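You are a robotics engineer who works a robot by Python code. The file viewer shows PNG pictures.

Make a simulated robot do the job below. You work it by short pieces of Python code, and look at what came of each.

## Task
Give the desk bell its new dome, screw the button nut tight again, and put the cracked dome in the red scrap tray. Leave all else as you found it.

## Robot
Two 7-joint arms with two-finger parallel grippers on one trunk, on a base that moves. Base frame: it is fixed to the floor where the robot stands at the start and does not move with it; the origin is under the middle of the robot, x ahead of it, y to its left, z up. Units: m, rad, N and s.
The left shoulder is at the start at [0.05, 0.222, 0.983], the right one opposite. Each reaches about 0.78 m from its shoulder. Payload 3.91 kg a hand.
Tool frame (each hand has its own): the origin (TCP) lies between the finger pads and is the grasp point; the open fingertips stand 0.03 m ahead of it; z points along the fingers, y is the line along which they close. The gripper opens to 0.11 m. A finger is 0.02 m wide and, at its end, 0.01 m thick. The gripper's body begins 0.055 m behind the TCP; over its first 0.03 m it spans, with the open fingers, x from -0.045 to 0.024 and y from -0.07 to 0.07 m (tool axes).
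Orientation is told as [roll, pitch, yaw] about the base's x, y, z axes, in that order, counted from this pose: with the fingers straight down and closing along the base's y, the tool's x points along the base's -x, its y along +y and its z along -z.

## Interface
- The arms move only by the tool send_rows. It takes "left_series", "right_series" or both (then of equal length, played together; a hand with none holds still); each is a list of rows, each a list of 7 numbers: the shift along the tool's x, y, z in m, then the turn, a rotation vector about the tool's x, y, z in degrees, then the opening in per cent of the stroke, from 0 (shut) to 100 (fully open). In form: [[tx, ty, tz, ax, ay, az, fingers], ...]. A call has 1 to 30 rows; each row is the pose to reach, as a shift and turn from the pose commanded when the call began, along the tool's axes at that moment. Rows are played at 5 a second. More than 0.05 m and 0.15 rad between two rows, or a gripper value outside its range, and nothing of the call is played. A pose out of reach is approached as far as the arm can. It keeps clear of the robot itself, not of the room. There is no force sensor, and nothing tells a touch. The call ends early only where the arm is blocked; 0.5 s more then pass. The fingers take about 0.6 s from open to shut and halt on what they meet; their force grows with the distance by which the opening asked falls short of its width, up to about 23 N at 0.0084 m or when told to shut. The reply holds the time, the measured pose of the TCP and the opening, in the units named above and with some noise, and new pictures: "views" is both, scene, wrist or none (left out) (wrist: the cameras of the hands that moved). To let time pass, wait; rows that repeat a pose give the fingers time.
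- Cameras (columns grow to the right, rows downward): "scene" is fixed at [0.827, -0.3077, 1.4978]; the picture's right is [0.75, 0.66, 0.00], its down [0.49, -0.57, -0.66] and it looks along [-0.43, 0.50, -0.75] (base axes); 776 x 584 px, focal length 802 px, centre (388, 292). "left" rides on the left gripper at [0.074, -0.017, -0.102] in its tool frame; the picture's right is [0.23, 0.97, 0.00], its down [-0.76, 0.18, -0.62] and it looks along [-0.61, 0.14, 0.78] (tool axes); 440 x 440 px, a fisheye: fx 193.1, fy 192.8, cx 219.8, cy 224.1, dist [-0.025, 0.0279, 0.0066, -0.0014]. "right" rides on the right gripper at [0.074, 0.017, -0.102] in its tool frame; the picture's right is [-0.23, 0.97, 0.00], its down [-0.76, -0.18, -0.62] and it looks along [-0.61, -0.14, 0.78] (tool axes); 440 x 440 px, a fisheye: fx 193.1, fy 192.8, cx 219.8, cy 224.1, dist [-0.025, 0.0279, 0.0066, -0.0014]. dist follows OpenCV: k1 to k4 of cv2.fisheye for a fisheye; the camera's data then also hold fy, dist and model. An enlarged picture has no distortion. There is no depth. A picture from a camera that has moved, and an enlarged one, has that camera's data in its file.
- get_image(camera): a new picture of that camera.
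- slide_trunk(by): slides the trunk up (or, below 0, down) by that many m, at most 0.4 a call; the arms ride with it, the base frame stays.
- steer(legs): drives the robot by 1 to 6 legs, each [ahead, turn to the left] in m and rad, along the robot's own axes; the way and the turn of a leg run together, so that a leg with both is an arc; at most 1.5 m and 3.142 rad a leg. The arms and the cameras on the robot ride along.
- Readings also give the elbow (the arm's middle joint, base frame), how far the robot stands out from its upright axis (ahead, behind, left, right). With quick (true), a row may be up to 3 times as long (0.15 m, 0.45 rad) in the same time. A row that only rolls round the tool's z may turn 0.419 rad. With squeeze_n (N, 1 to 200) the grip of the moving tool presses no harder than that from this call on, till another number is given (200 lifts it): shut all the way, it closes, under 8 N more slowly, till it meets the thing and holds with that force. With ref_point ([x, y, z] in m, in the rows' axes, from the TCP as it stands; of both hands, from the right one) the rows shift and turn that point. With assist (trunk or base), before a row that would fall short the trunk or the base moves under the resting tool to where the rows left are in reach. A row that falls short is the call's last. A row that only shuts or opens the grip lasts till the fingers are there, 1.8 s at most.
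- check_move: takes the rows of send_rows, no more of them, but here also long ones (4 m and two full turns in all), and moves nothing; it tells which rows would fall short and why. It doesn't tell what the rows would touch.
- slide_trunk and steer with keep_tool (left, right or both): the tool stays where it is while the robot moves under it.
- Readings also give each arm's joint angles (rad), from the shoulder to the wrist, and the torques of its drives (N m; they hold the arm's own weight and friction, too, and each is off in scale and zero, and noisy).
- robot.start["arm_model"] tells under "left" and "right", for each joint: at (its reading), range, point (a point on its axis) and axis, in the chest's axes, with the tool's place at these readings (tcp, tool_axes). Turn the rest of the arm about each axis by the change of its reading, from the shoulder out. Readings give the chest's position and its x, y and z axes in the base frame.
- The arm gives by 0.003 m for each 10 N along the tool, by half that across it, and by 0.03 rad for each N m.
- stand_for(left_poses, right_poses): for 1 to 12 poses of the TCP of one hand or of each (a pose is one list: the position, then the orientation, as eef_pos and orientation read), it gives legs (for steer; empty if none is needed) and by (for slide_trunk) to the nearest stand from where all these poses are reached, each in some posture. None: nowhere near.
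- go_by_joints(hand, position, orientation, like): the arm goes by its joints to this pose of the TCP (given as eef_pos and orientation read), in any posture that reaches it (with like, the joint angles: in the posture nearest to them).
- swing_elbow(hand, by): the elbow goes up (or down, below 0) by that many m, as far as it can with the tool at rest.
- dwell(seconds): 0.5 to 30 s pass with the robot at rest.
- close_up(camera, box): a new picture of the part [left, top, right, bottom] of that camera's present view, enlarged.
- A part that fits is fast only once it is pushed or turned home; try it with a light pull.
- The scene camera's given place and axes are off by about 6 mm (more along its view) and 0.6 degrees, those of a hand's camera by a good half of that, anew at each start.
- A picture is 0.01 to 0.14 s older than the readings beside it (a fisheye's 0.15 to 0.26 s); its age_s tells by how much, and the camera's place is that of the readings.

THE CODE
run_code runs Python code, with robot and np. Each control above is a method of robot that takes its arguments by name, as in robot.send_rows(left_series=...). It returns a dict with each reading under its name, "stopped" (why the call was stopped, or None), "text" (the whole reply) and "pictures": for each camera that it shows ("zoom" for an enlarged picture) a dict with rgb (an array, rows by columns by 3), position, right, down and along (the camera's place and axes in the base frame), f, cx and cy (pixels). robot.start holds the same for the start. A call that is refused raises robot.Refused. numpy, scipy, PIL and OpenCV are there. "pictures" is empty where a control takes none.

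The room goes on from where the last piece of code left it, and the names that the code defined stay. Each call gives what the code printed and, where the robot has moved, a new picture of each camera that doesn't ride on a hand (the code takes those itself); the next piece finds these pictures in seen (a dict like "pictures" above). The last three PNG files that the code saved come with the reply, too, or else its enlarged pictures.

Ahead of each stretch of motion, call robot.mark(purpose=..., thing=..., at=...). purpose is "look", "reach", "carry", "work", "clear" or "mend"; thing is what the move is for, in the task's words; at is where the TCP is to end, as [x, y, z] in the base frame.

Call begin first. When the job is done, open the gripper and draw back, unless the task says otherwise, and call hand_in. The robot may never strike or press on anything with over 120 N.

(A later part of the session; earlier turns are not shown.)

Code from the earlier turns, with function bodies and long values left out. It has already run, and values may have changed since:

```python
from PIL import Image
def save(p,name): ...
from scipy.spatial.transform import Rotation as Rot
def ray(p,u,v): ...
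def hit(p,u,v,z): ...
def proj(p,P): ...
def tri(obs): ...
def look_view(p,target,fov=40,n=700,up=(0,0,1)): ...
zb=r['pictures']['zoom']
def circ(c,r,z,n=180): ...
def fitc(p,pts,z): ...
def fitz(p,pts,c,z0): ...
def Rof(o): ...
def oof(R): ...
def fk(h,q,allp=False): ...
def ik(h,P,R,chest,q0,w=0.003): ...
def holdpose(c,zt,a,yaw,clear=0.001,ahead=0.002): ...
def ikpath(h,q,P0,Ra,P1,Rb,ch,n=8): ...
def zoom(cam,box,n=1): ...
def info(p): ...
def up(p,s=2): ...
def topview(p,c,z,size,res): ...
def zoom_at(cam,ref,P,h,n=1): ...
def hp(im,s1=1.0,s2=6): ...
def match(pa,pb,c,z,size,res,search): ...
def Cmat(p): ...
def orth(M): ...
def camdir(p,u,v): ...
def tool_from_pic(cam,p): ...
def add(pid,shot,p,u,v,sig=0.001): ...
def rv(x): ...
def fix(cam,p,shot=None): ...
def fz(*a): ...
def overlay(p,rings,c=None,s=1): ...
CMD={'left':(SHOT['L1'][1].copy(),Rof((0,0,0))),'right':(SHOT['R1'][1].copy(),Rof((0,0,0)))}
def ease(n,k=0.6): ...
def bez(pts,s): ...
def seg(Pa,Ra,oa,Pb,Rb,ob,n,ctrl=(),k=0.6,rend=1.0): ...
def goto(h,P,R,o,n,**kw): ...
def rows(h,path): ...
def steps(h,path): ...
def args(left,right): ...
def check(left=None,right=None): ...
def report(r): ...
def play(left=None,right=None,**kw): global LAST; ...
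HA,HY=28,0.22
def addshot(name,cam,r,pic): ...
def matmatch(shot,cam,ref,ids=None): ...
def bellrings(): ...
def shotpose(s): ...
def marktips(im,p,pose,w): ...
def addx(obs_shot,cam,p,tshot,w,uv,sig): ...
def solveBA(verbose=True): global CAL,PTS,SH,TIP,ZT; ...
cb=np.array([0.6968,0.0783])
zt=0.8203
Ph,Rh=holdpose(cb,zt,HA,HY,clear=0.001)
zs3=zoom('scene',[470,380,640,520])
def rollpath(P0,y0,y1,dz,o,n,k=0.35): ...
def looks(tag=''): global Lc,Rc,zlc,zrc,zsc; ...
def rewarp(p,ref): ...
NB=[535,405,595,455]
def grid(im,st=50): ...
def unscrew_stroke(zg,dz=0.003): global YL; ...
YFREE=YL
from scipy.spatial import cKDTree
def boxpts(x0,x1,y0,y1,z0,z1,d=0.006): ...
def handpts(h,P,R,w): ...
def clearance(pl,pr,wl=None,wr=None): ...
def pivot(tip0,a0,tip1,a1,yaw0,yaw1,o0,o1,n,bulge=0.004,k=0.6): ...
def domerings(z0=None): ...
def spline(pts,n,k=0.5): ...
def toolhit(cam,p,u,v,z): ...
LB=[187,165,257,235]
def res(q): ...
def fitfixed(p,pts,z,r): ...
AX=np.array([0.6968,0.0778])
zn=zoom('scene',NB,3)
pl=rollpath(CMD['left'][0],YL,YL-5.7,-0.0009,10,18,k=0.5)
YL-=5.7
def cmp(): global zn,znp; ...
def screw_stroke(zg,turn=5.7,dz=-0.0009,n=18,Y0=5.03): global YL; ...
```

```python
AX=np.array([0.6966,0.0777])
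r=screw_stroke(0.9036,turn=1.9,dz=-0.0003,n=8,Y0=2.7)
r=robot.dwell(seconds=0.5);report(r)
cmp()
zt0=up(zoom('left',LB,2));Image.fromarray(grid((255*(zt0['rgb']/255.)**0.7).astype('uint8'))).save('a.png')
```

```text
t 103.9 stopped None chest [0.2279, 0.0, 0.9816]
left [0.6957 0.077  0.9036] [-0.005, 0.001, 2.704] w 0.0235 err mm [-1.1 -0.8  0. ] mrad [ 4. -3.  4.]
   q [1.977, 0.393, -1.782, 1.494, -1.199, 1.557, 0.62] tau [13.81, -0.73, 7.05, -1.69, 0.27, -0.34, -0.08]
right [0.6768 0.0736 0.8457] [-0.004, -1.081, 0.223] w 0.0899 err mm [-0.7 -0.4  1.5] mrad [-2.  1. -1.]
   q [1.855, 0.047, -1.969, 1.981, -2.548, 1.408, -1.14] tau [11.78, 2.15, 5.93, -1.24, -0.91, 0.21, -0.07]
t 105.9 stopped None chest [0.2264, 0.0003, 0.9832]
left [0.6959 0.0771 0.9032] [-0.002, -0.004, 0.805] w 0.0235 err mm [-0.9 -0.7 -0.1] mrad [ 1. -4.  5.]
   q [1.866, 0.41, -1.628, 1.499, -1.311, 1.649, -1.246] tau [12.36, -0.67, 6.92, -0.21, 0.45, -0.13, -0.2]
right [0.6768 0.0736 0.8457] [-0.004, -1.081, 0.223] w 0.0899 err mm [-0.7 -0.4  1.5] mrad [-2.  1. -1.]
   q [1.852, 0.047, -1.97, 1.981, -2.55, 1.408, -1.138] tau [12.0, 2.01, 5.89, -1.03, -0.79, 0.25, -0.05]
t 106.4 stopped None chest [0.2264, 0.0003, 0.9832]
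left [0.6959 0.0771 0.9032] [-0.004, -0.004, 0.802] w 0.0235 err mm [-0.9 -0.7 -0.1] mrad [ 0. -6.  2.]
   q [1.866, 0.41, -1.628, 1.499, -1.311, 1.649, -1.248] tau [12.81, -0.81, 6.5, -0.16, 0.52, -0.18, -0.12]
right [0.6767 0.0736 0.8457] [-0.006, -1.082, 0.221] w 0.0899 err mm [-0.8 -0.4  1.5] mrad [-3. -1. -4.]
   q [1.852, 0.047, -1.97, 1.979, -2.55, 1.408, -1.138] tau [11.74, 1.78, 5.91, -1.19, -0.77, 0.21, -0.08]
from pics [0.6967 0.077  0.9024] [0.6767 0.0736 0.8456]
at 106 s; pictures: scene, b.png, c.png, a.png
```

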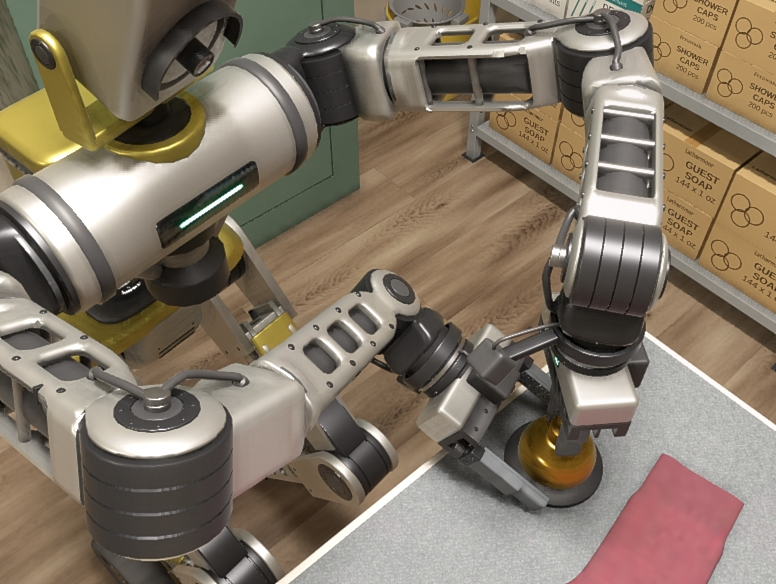

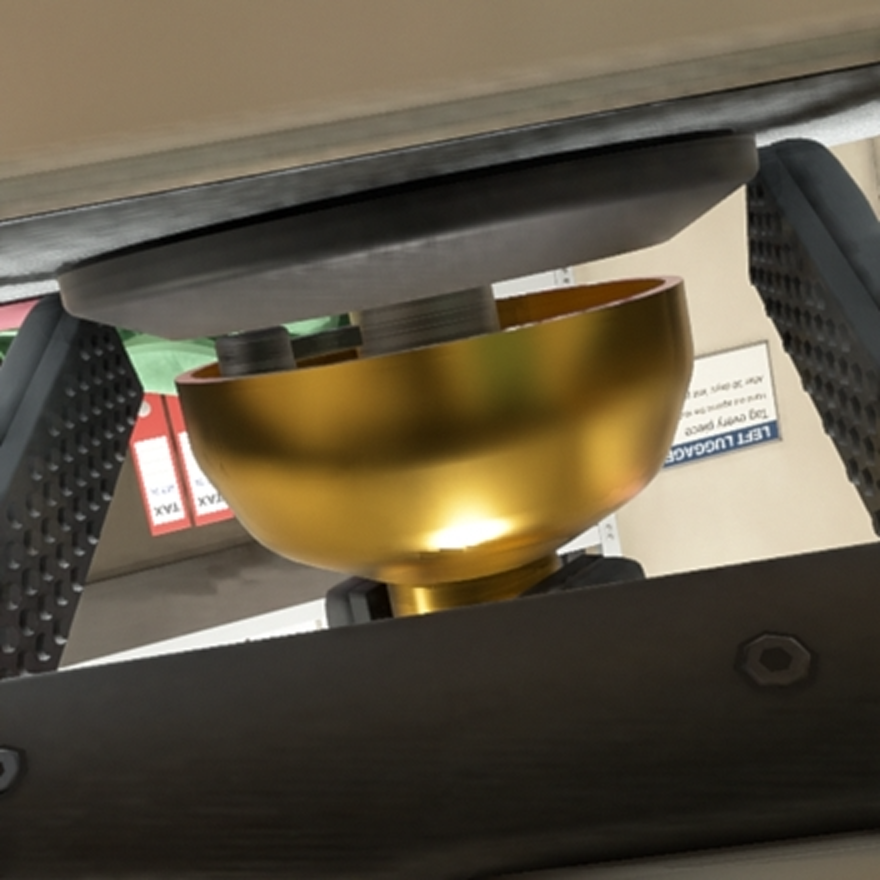

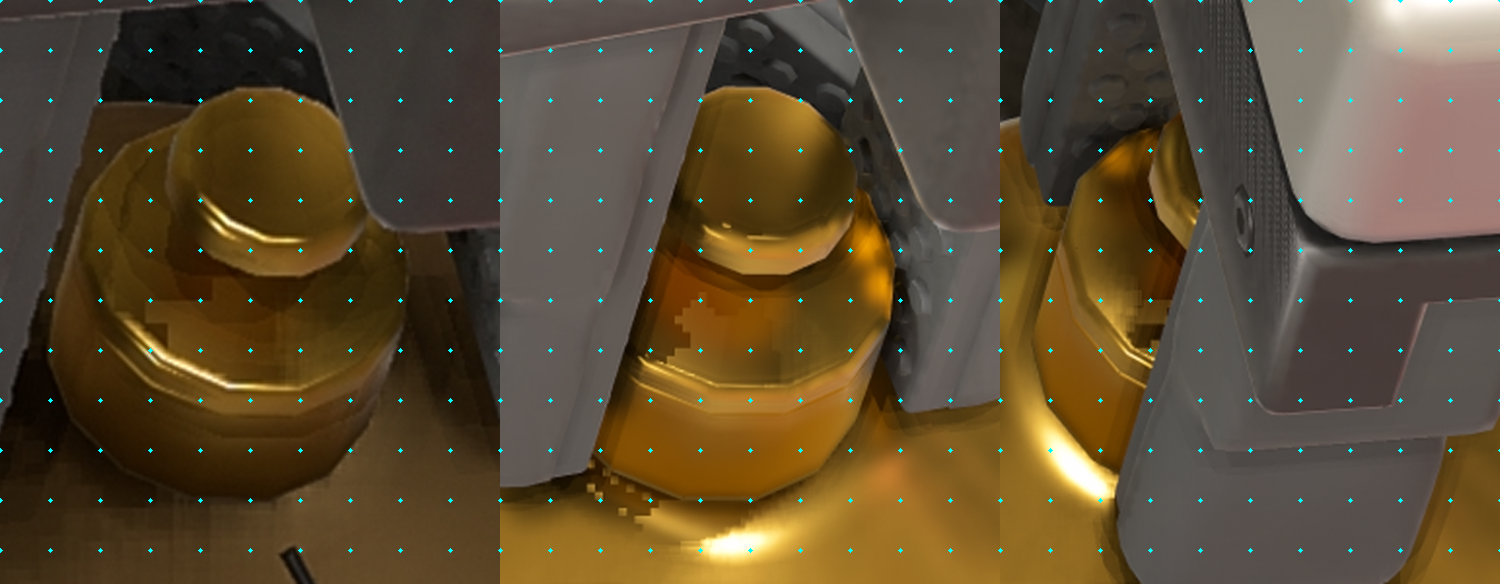

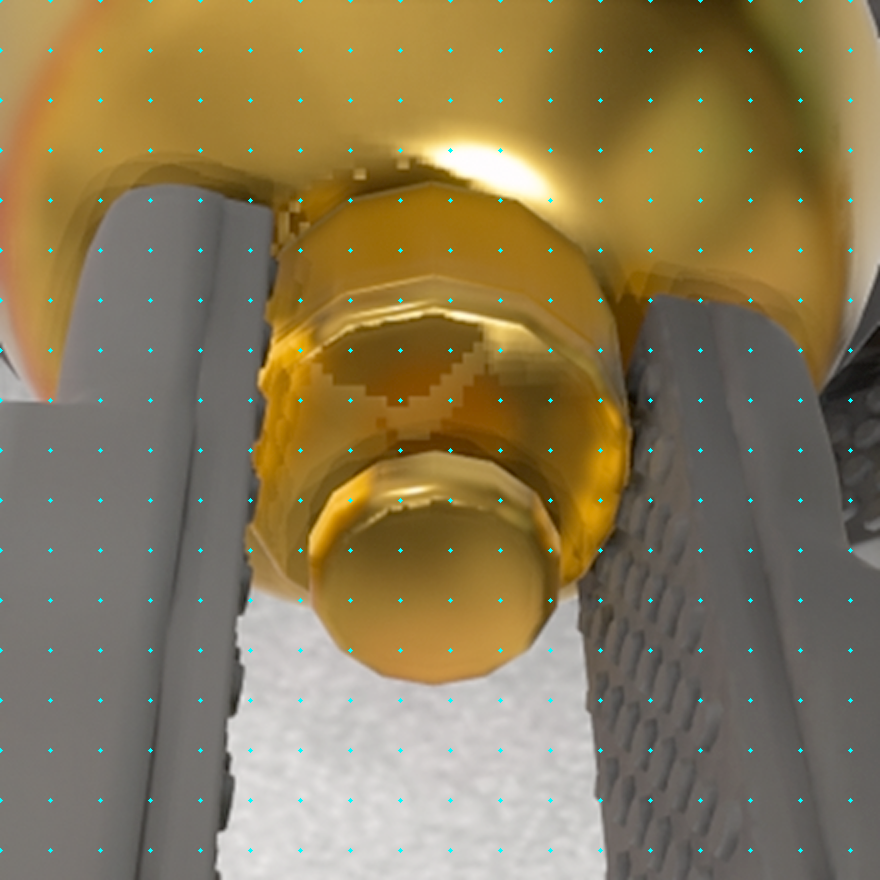

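```python
def snug(turn,n=4):
    global YL
    robot.mark(purpose='work',thing='button nut',at=[float(x) for x in CMD['left'][0]])
    pl=rollpath(CMD['left'][0],YL,YL-turn,0,10,n,k=0.3);YL-=turn
    r=play(pl,None,views='none')
    r=robot.dwell(seconds=0.5);report(r)
    z=up(zoom('left',LB,2));return z
g=lambda z:grid((255*(z['rgb']/255.)**0.7).astype('uint8'))
zt1=snug(0.6)
Image.fromarray(np.hstack([g(zt0)[100:750,150:750],g(zt1)[100:750,150:750]])).save('a.png')
Rc=robot.get_image(camera='right')['pictures']['right'];save(up(zoom_at('right',Rc,(*cb,zt+0.035),70)),'b.png')
```

```text
t 107.5 stopped None chest [0.2264, 0.0003, 0.9831]
left [0.6959 0.0771 0.9031] [-0.002, 0.0, 0.205] w 0.0241 err mm [-0.9 -0.7 -0.2] mrad [-2. -0.  5.]
   q [1.827, 0.41, -1.574, 1.494, -1.34, 1.686, -1.841] tau [13.7, -0.65, 7.1, -1.17, 0.11, 0.12, -0.31]
right [0.6766 0.0736 0.8457] [-0.003, -1.082, 0.22] w 0.0899 err mm [-0.9 -0.4  1.5] mrad [-1. -0. -3.]
   q [1.852, 0.044, -1.969, 1.979, -2.548, 1.414, -1.138] tau [12.0, 1.86, 5.55, -1.7, -0.93, 0.41, -0.13]
t 108.0 stopped None chest [0.2264, 0.0003, 0.9831]
left [0.6959 0.077  0.9031] [-0.003, 0.002, 0.2] w 0.024 err mm [-0.9 -0.8 -0.2] mrad [-3.  1.  0.]
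   q [1.826, 0.41, -1.574, 1.494, -1.342, 1.686, -1.843] tau [14.03, -0.34, 7.06, -0.94, 0.17, 0.0, -0.17]
right [0.6766 0.0736 0.8457] [-0.003, -1.082, 0.22] w 0.0899 err mm [-0.9 -0.4  1.5] mrad [-1. -0. -3.]
   q [1.852, 0.044, -1.969, 1.979, -2.548, 1.414, -1.138] tau [12.09, 2.58, 5.49, -1.02, -0.96, 0.29, -0.12]
at 108 s; pictures: scene, a.png, b.png
```

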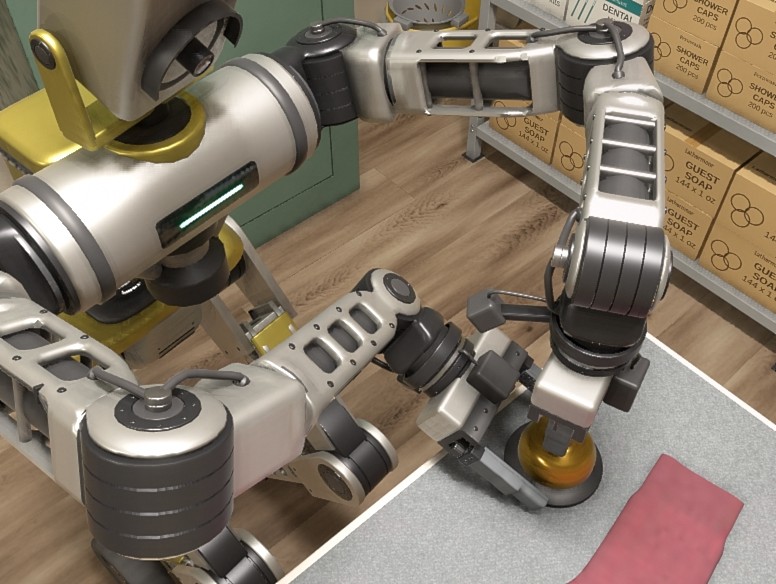

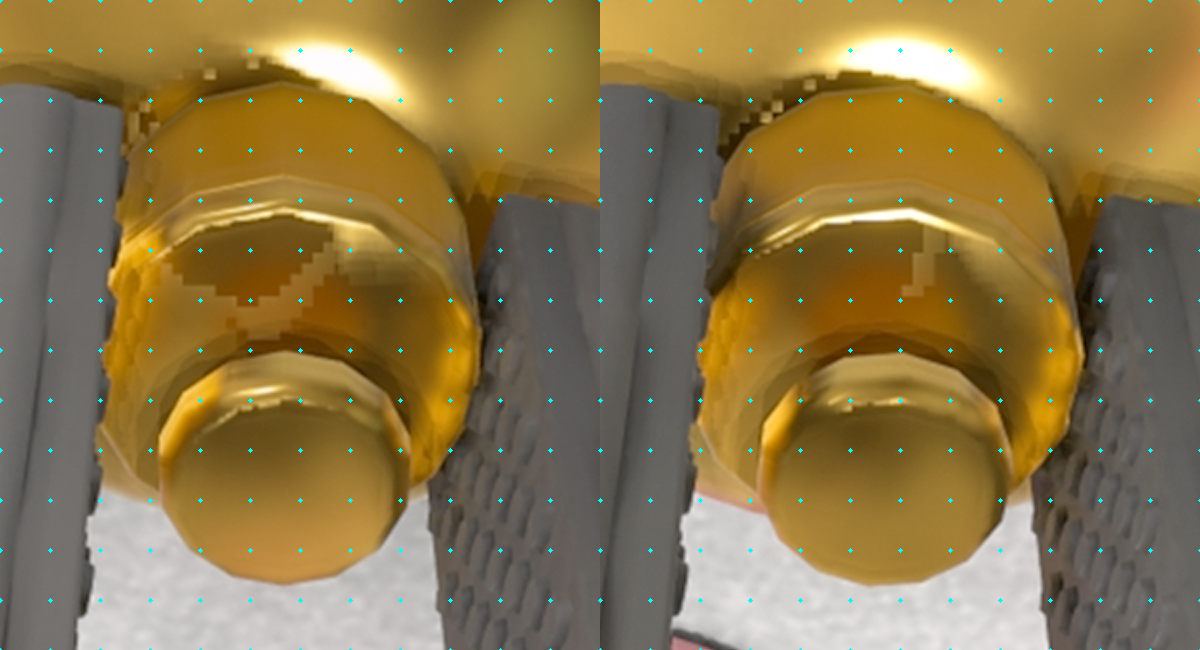

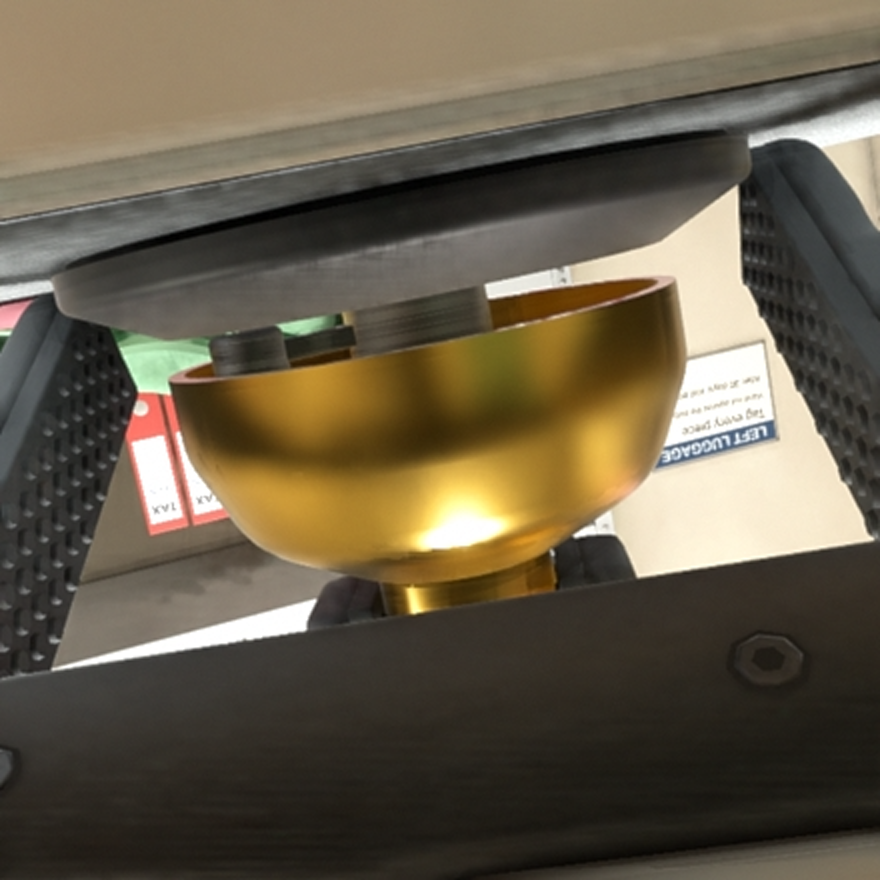

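```python
zt2=snug(0.29,3)
Image.fromarray(np.hstack([g(zt0)[100:750,150:750],g(zt1)[100:750,150:750],g(zt2)[100:750,150:750]])).save('a.png')
```

```text
t 108.8 stopped None chest [0.2263, 0.0003, 0.9832]
left [0.6961 0.0767 0.9035] [-0.002, 0.001, -0.081] w 0.0239 err mm [-0.7 -1.1  0.2] mrad [-2.  1.  9.]
   q [1.81, 0.41, -1.552, 1.492, -1.356, 1.702, -2.126] tau [13.02, -0.64, 6.73, -0.73, -0.03, 0.0, -0.2]
right [0.6766 0.0736 0.8457] [-0.003, -1.082, 0.22] w 0.0899 err mm [-0.9 -0.4  1.5] mrad [-1. -0. -3.]
   q [1.852, 0.044, -1.97, 1.977, -2.548, 1.412, -1.138] tau [11.61, 2.28, 5.69, -1.57, -1.0, 0.38, -0.16]
t 109.3 stopped None chest [0.2263, 0.0003, 0.9832]
left [0.6961 0.0767 0.9035] [-0.002, 0.001, -0.083] w 0.0237 err mm [-0.7 -1.1  0.2] mrad [-2.  1.  7.]
   q [1.81, 0.41, -1.55, 1.492, -1.358, 1.702, -2.128] tau [13.27, -0.56, 6.57, -0.89, 0.13, -0.13, -0.14]
right [0.6766 0.0736 0.8457] [-0.003, -1.082, 0.22] w 0.0899 err mm [-0.9 -0.4  1.5] mrad [-1. -0. -3.]
   q [1.852, 0.045, -1.97, 1.977, -2.548, 1.412, -1.138] tau [12.02, 2.44, 5.75, -1.17, -0.93, 0.28, -0.14]
at 109 s; pictures: scene, a.png
```

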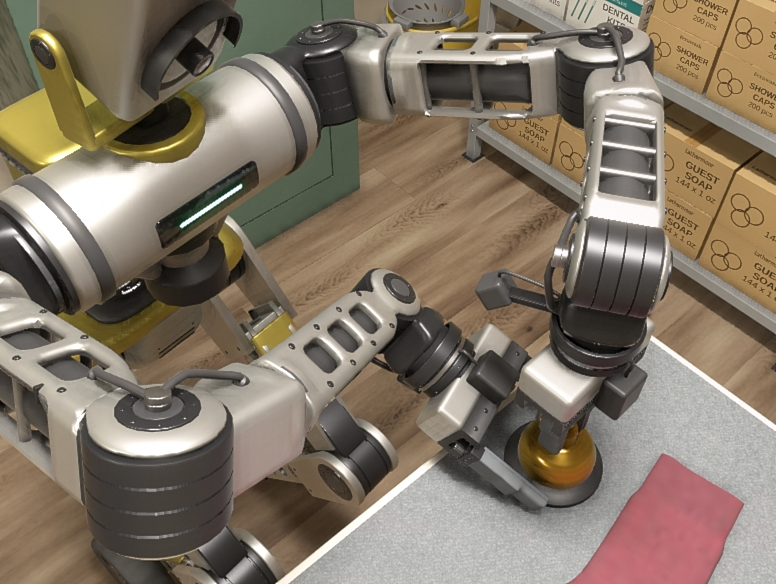

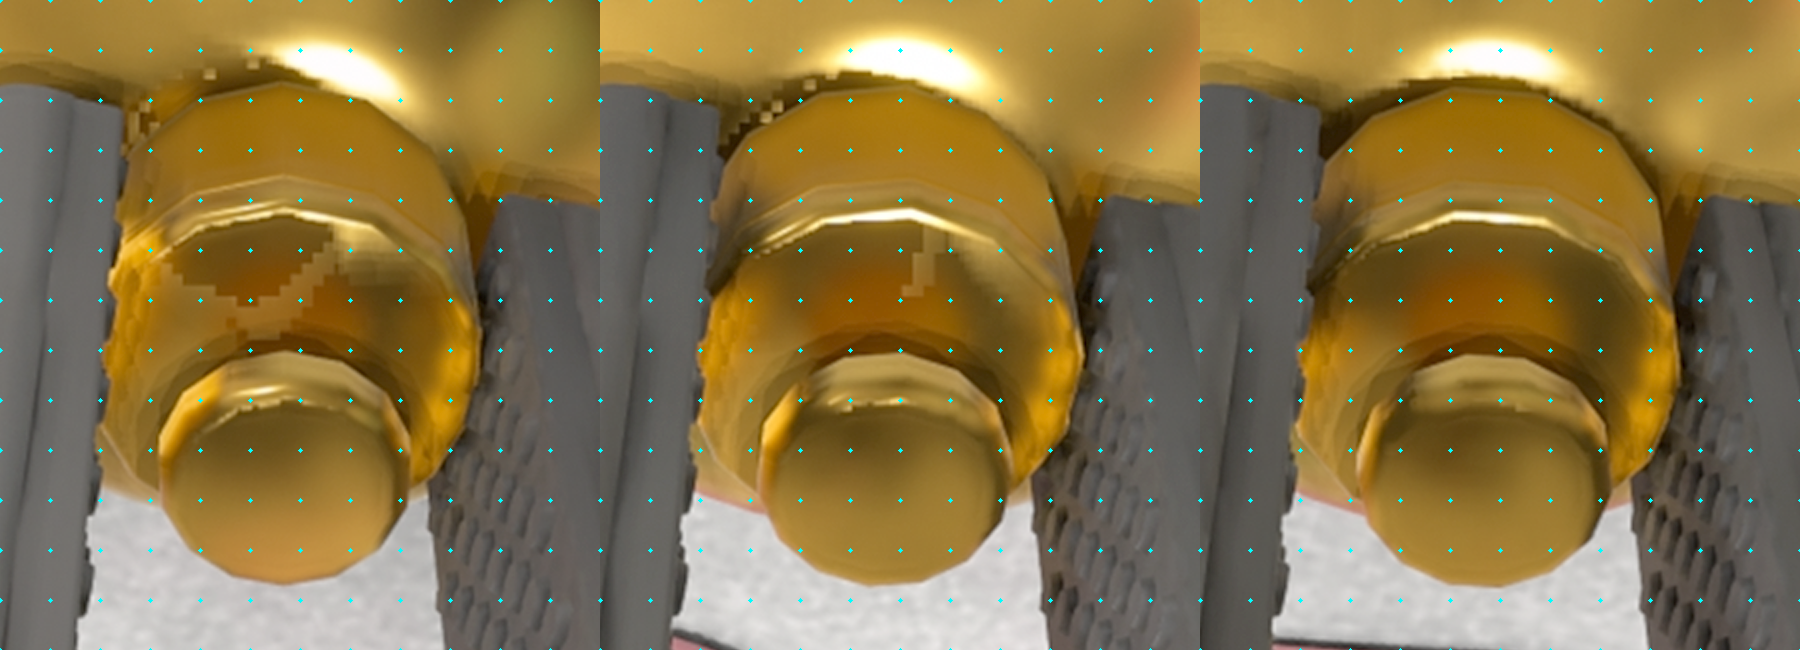

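```python
Pc,Rl=CMD['left'];tgt=np.array([0.645,0.23,0.99])
pts=spline([Pc,Pc+[0,0,0.085],np.array([0.68,0.13,0.99]),tgt],9,k=0.6)
ops=np.linspace(40,100,9);ops[:3]=40;ops[3:]=np.linspace(50,100,6)
pl=[(Pc,Rl,40)]+[(P,Rl,o) for P,o in zip(pts,ops)]
print(clearance(pl,[(Ph,Rh,81)]*10),steps('left',pl));print(np.array(pts))
robot.mark(purpose='clear',thing='button nut',at=[float(x) for x in tgt])
r=play(pl,None,views='none')
zf=zoom('scene',[505,400,605,510],3)
Image.fromarray(np.hstack([grid(zb['rgb'])[:,100:700],grid(zf['rgb'])[:,100:700]])).save('a.png')
zn=zoom('scene',NB,3);Image.fromarray(np.hstack([grid(rewarp(zb,zn))[:,150:650],grid(zn['rgb'])[:,150:650]])).save('b.png')
Rc=robot.get_image(camera='right')['pictures']['right'];save(up(zoom_at('right',Rc,(*cb,zt+0.035),70)),'c.png')
```

```text
[0.021 0.027 0.028 0.033 0.043 0.049 0.06  0.069 0.075 0.079] (np.float64(0.030608911133629717), 0.0)
[[0.6966 0.0783 0.9171]
 [0.6955 0.0818 0.938 ]
 [0.6918 0.0932 0.9614]
 [0.6842 0.1159 0.9783]
 [0.6747 0.144  0.9861]
 [0.6652 0.1719 0.9889]
 [0.6565 0.1969 0.9898]
 [0.6496 0.2169 0.99  ]
 [0.645  0.23   0.99  ]]
t 112.0 stopped None chest [0.2266, -0.0005, 0.9818]
left [0.6436 0.2286 0.9895] [0.002, 0.001, -0.093] w 0.1101 err mm [-1.4 -1.4 -0.5] mrad [ 2.  1. -3.]
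   q [2.103, 0.85, -1.625, 1.7, -1.168, 1.864, -2.334] tau [11.26, -3.15, 6.71, -1.96, -0.01, -0.04, -0.08]
right [0.6767 0.0735 0.8457] [-0.005, -1.081, 0.223] w 0.0899 err mm [-0.8 -0.5  1.5] mrad [-3.  1. -1.]
   q [1.857, 0.049, -1.967, 1.981, -2.546, 1.408, -1.141] tau [11.5, 1.96, 6.02, -1.92, -0.85, 0.47, -0.09]
at 112 s; pictures: scene, a.png, b.png, c.png
```

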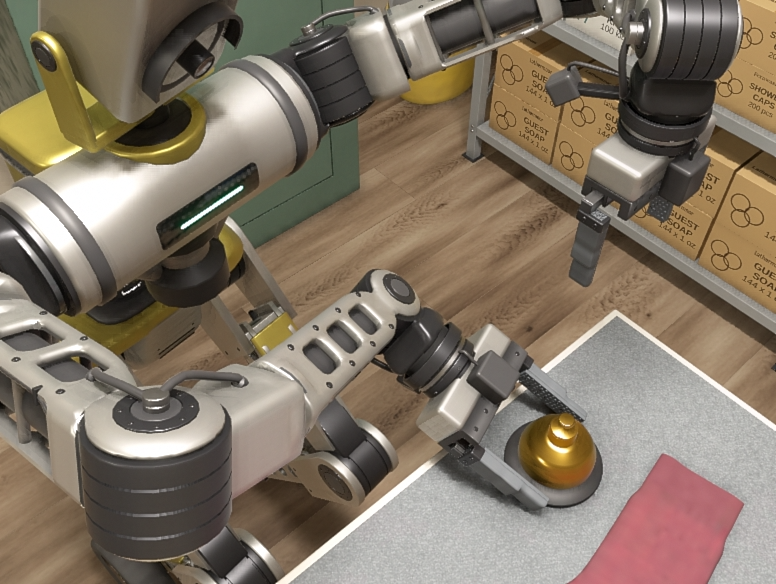

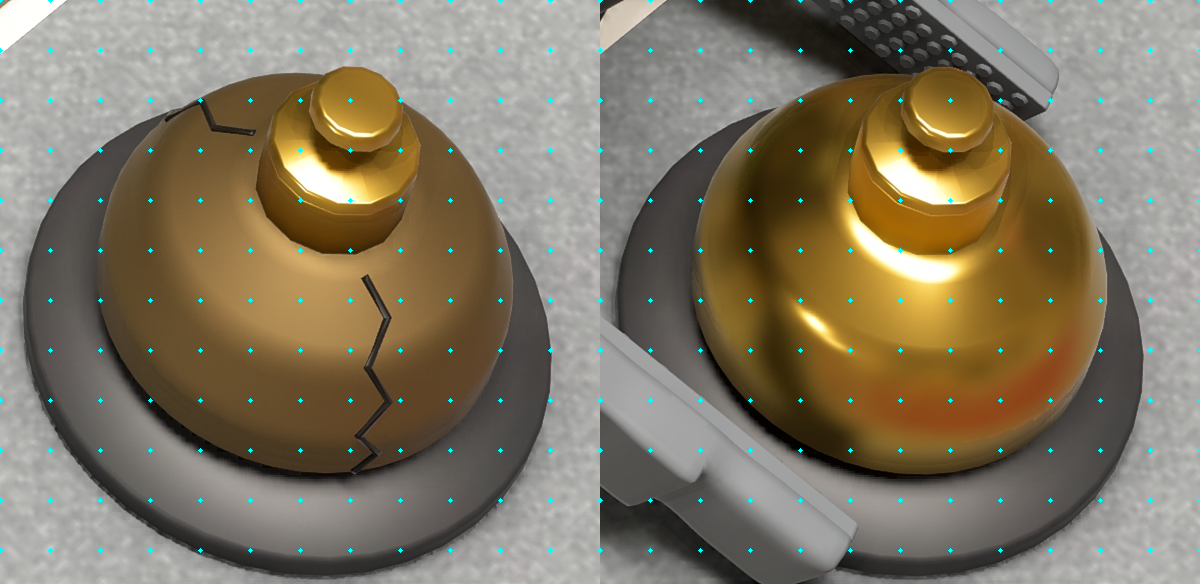

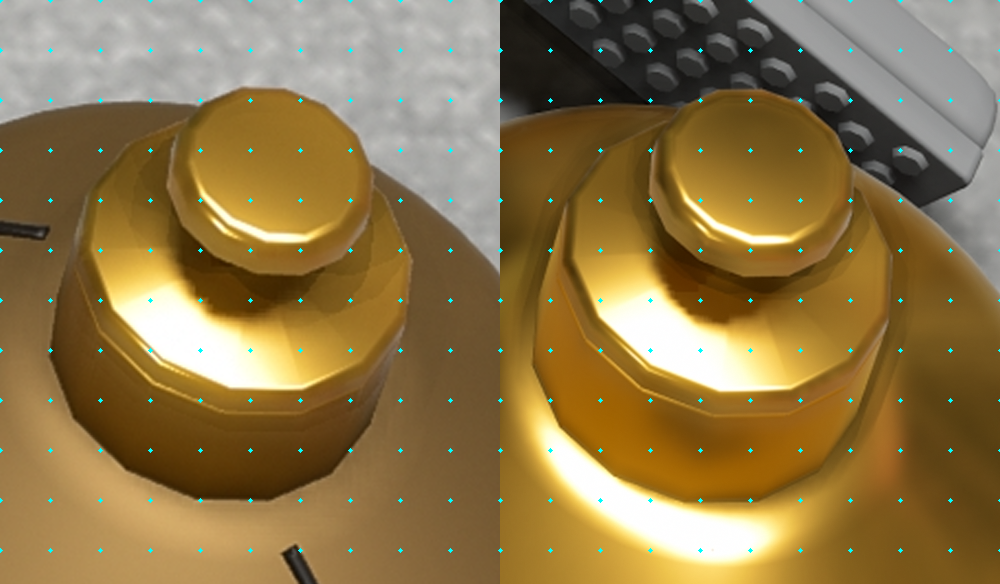

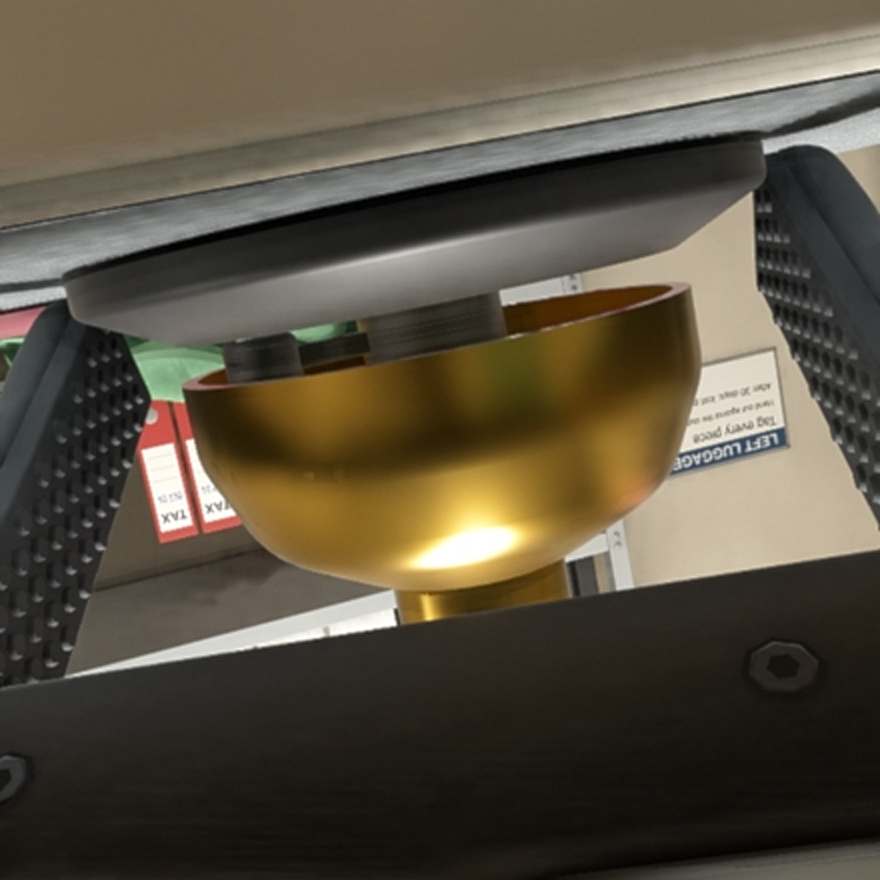

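```python
tgt=np.array([0.605,-0.04,0.975]);Re=Rof((0,-0.35,0.05))
d=np.array([np.cos(HY),np.sin(HY),0])
pts=spline([Ph,Ph-0.05*d+[0,0,0.035],Ph-0.07*d+[0,-0.01,0.08],tgt],9,k=0.6)
w=Rot.from_matrix(Re@Rh.T).as_rotvec()
pr=[(Ph,Rh,100)]+[(P,rv(w*s)@Rh,100) for P,s in zip(pts,ease(9,0.6))]
bell=np.vstack([circ(cb,r_,zt+h) for r_,h in[(0.047,0.001),(0.047,0.006),(0.036,0.017),(0.036,0.027),(0.028,0.042),(0.013,0.064),(0.008,0.078)]])
print([round(float(cKDTree(bell).query(handpts('right',P,R,0.11))[0].min()),3) for P,R,o in pr])
print(clearance([(CMD['left'][0],CMD['left'][1],100)]*10,pr),steps('right',pr))
assert steps('right',pr)[1]<0.15
robot.mark(purpose='clear',thing='desk bell',at=[float(x) for x in tgt])
r=play(None,pr,views='none')
r=robot.dwell(seconds=1.0)
Rc=robot.get_image(camera='right')['pictures']['right'];save(up(Rc),'a.png')
save(up(zoom_at('right',Rc,(0.635,-0.581,0.84),28)),'b.png')
zf=zoom('scene',[505,400,605,510],2)
Image.fromarray(np.hstack([grid(zb['rgb'])[:,100:700],grid(zf['rgb'])[:,100:700]])).save('c.png')
```

```text
[0.008, 0.009, 0.018, 0.03, 0.042, 0.055, 0.066, 0.078, 0.089, 0.098]
[0.079 0.075 0.069 0.063 0.062 0.071 0.086 0.102 0.117 0.128] (np.float64(0.028842763696154877), 0.10812770938567809)
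t 114.7 stopped None chest [0.2266, -0.0004, 0.9818]
left [0.6438 0.2282 0.9893] [0.002, 0.001, -0.093] w 0.1101 err mm [-1.2 -1.8 -0.7] mrad [ 2.  1. -3.]
   q [2.103, 0.846, -1.625, 1.7, -1.168, 1.864, -2.332] tau [11.32, -3.17, 6.56, -2.13, 0.03, -0.1, -0.08]
right [ 0.6039 -0.0407  0.9755] [0.0, -0.346, 0.051] w 0.1098 err mm [-1.1 -0.7  0.5] mrad [-0.  4.  1.]
   q [2.051, 0.431, -1.466, 1.95, -1.396, 1.656, -1.656] tau [10.58, 0.97, 5.34, -2.38, -0.4, -0.03, -0.05]
at 116 s; pictures: scene, a.png, b.png, c.png
```

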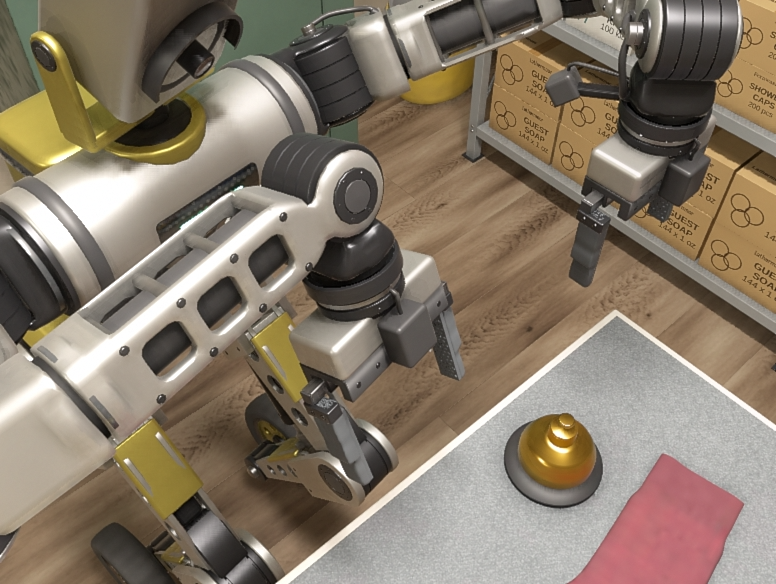

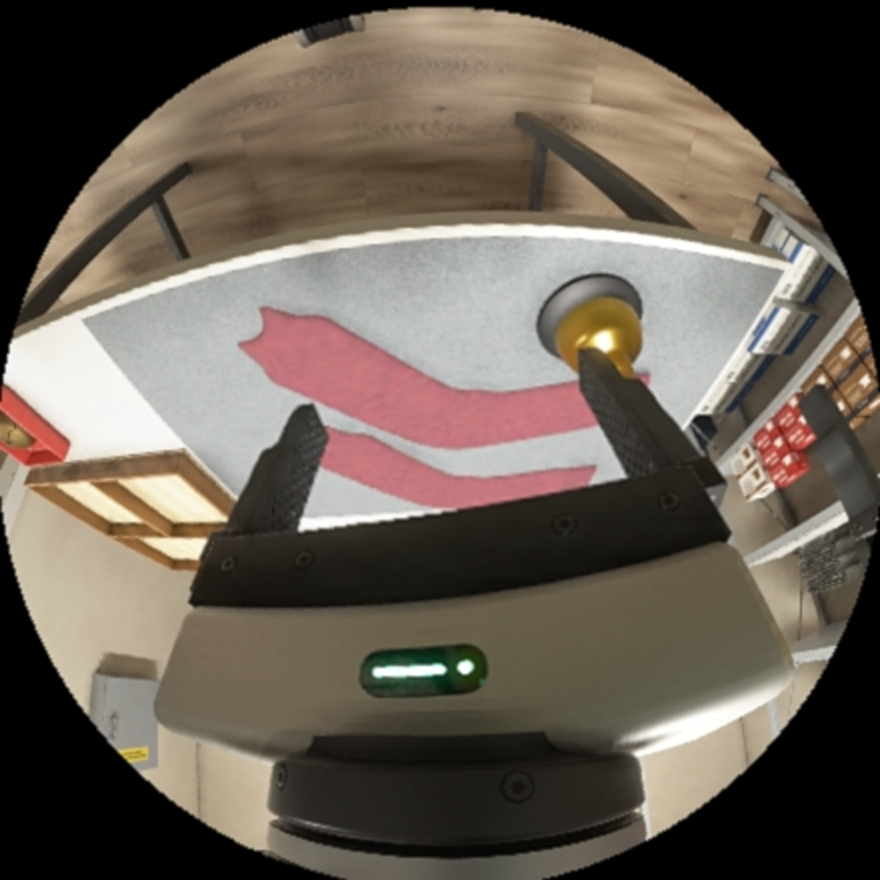

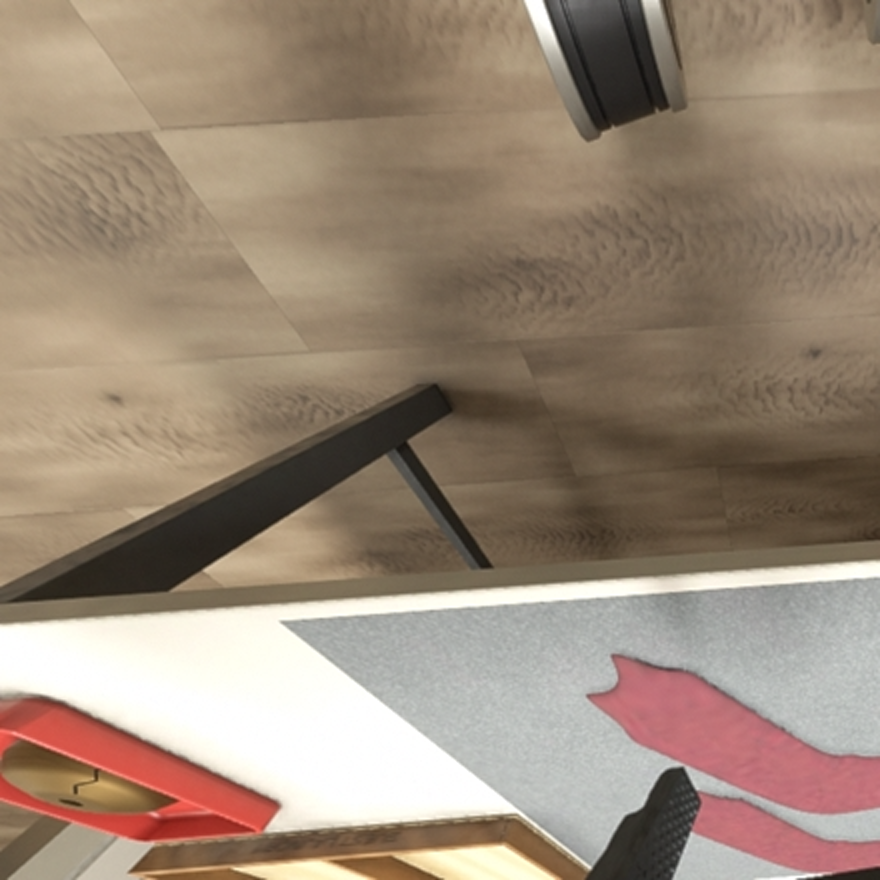

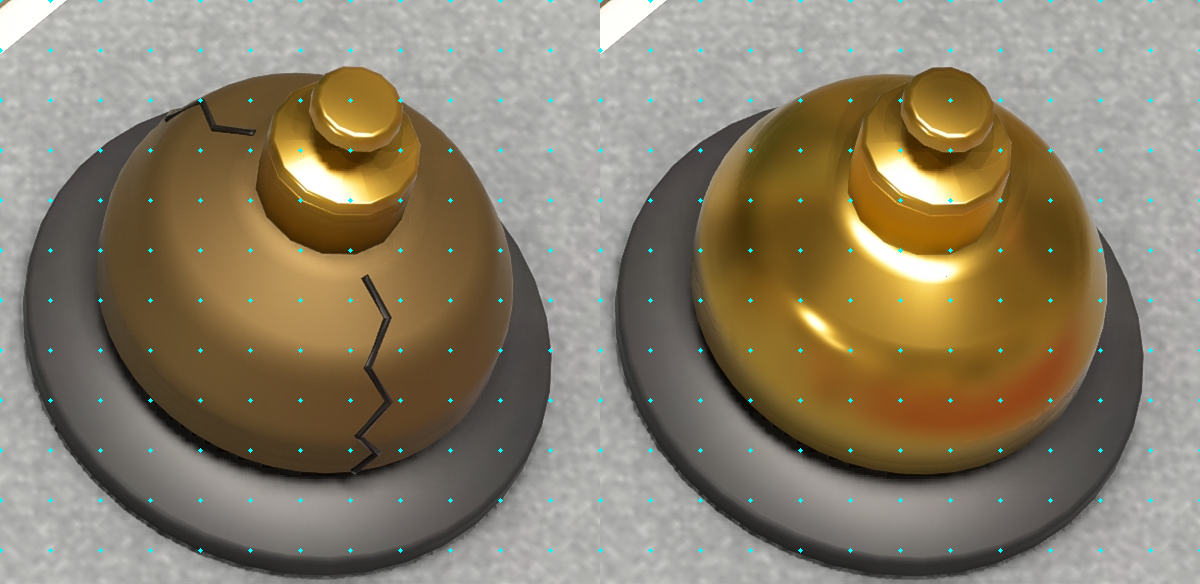

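Request:
hand_in()

```text
Handed in.
```

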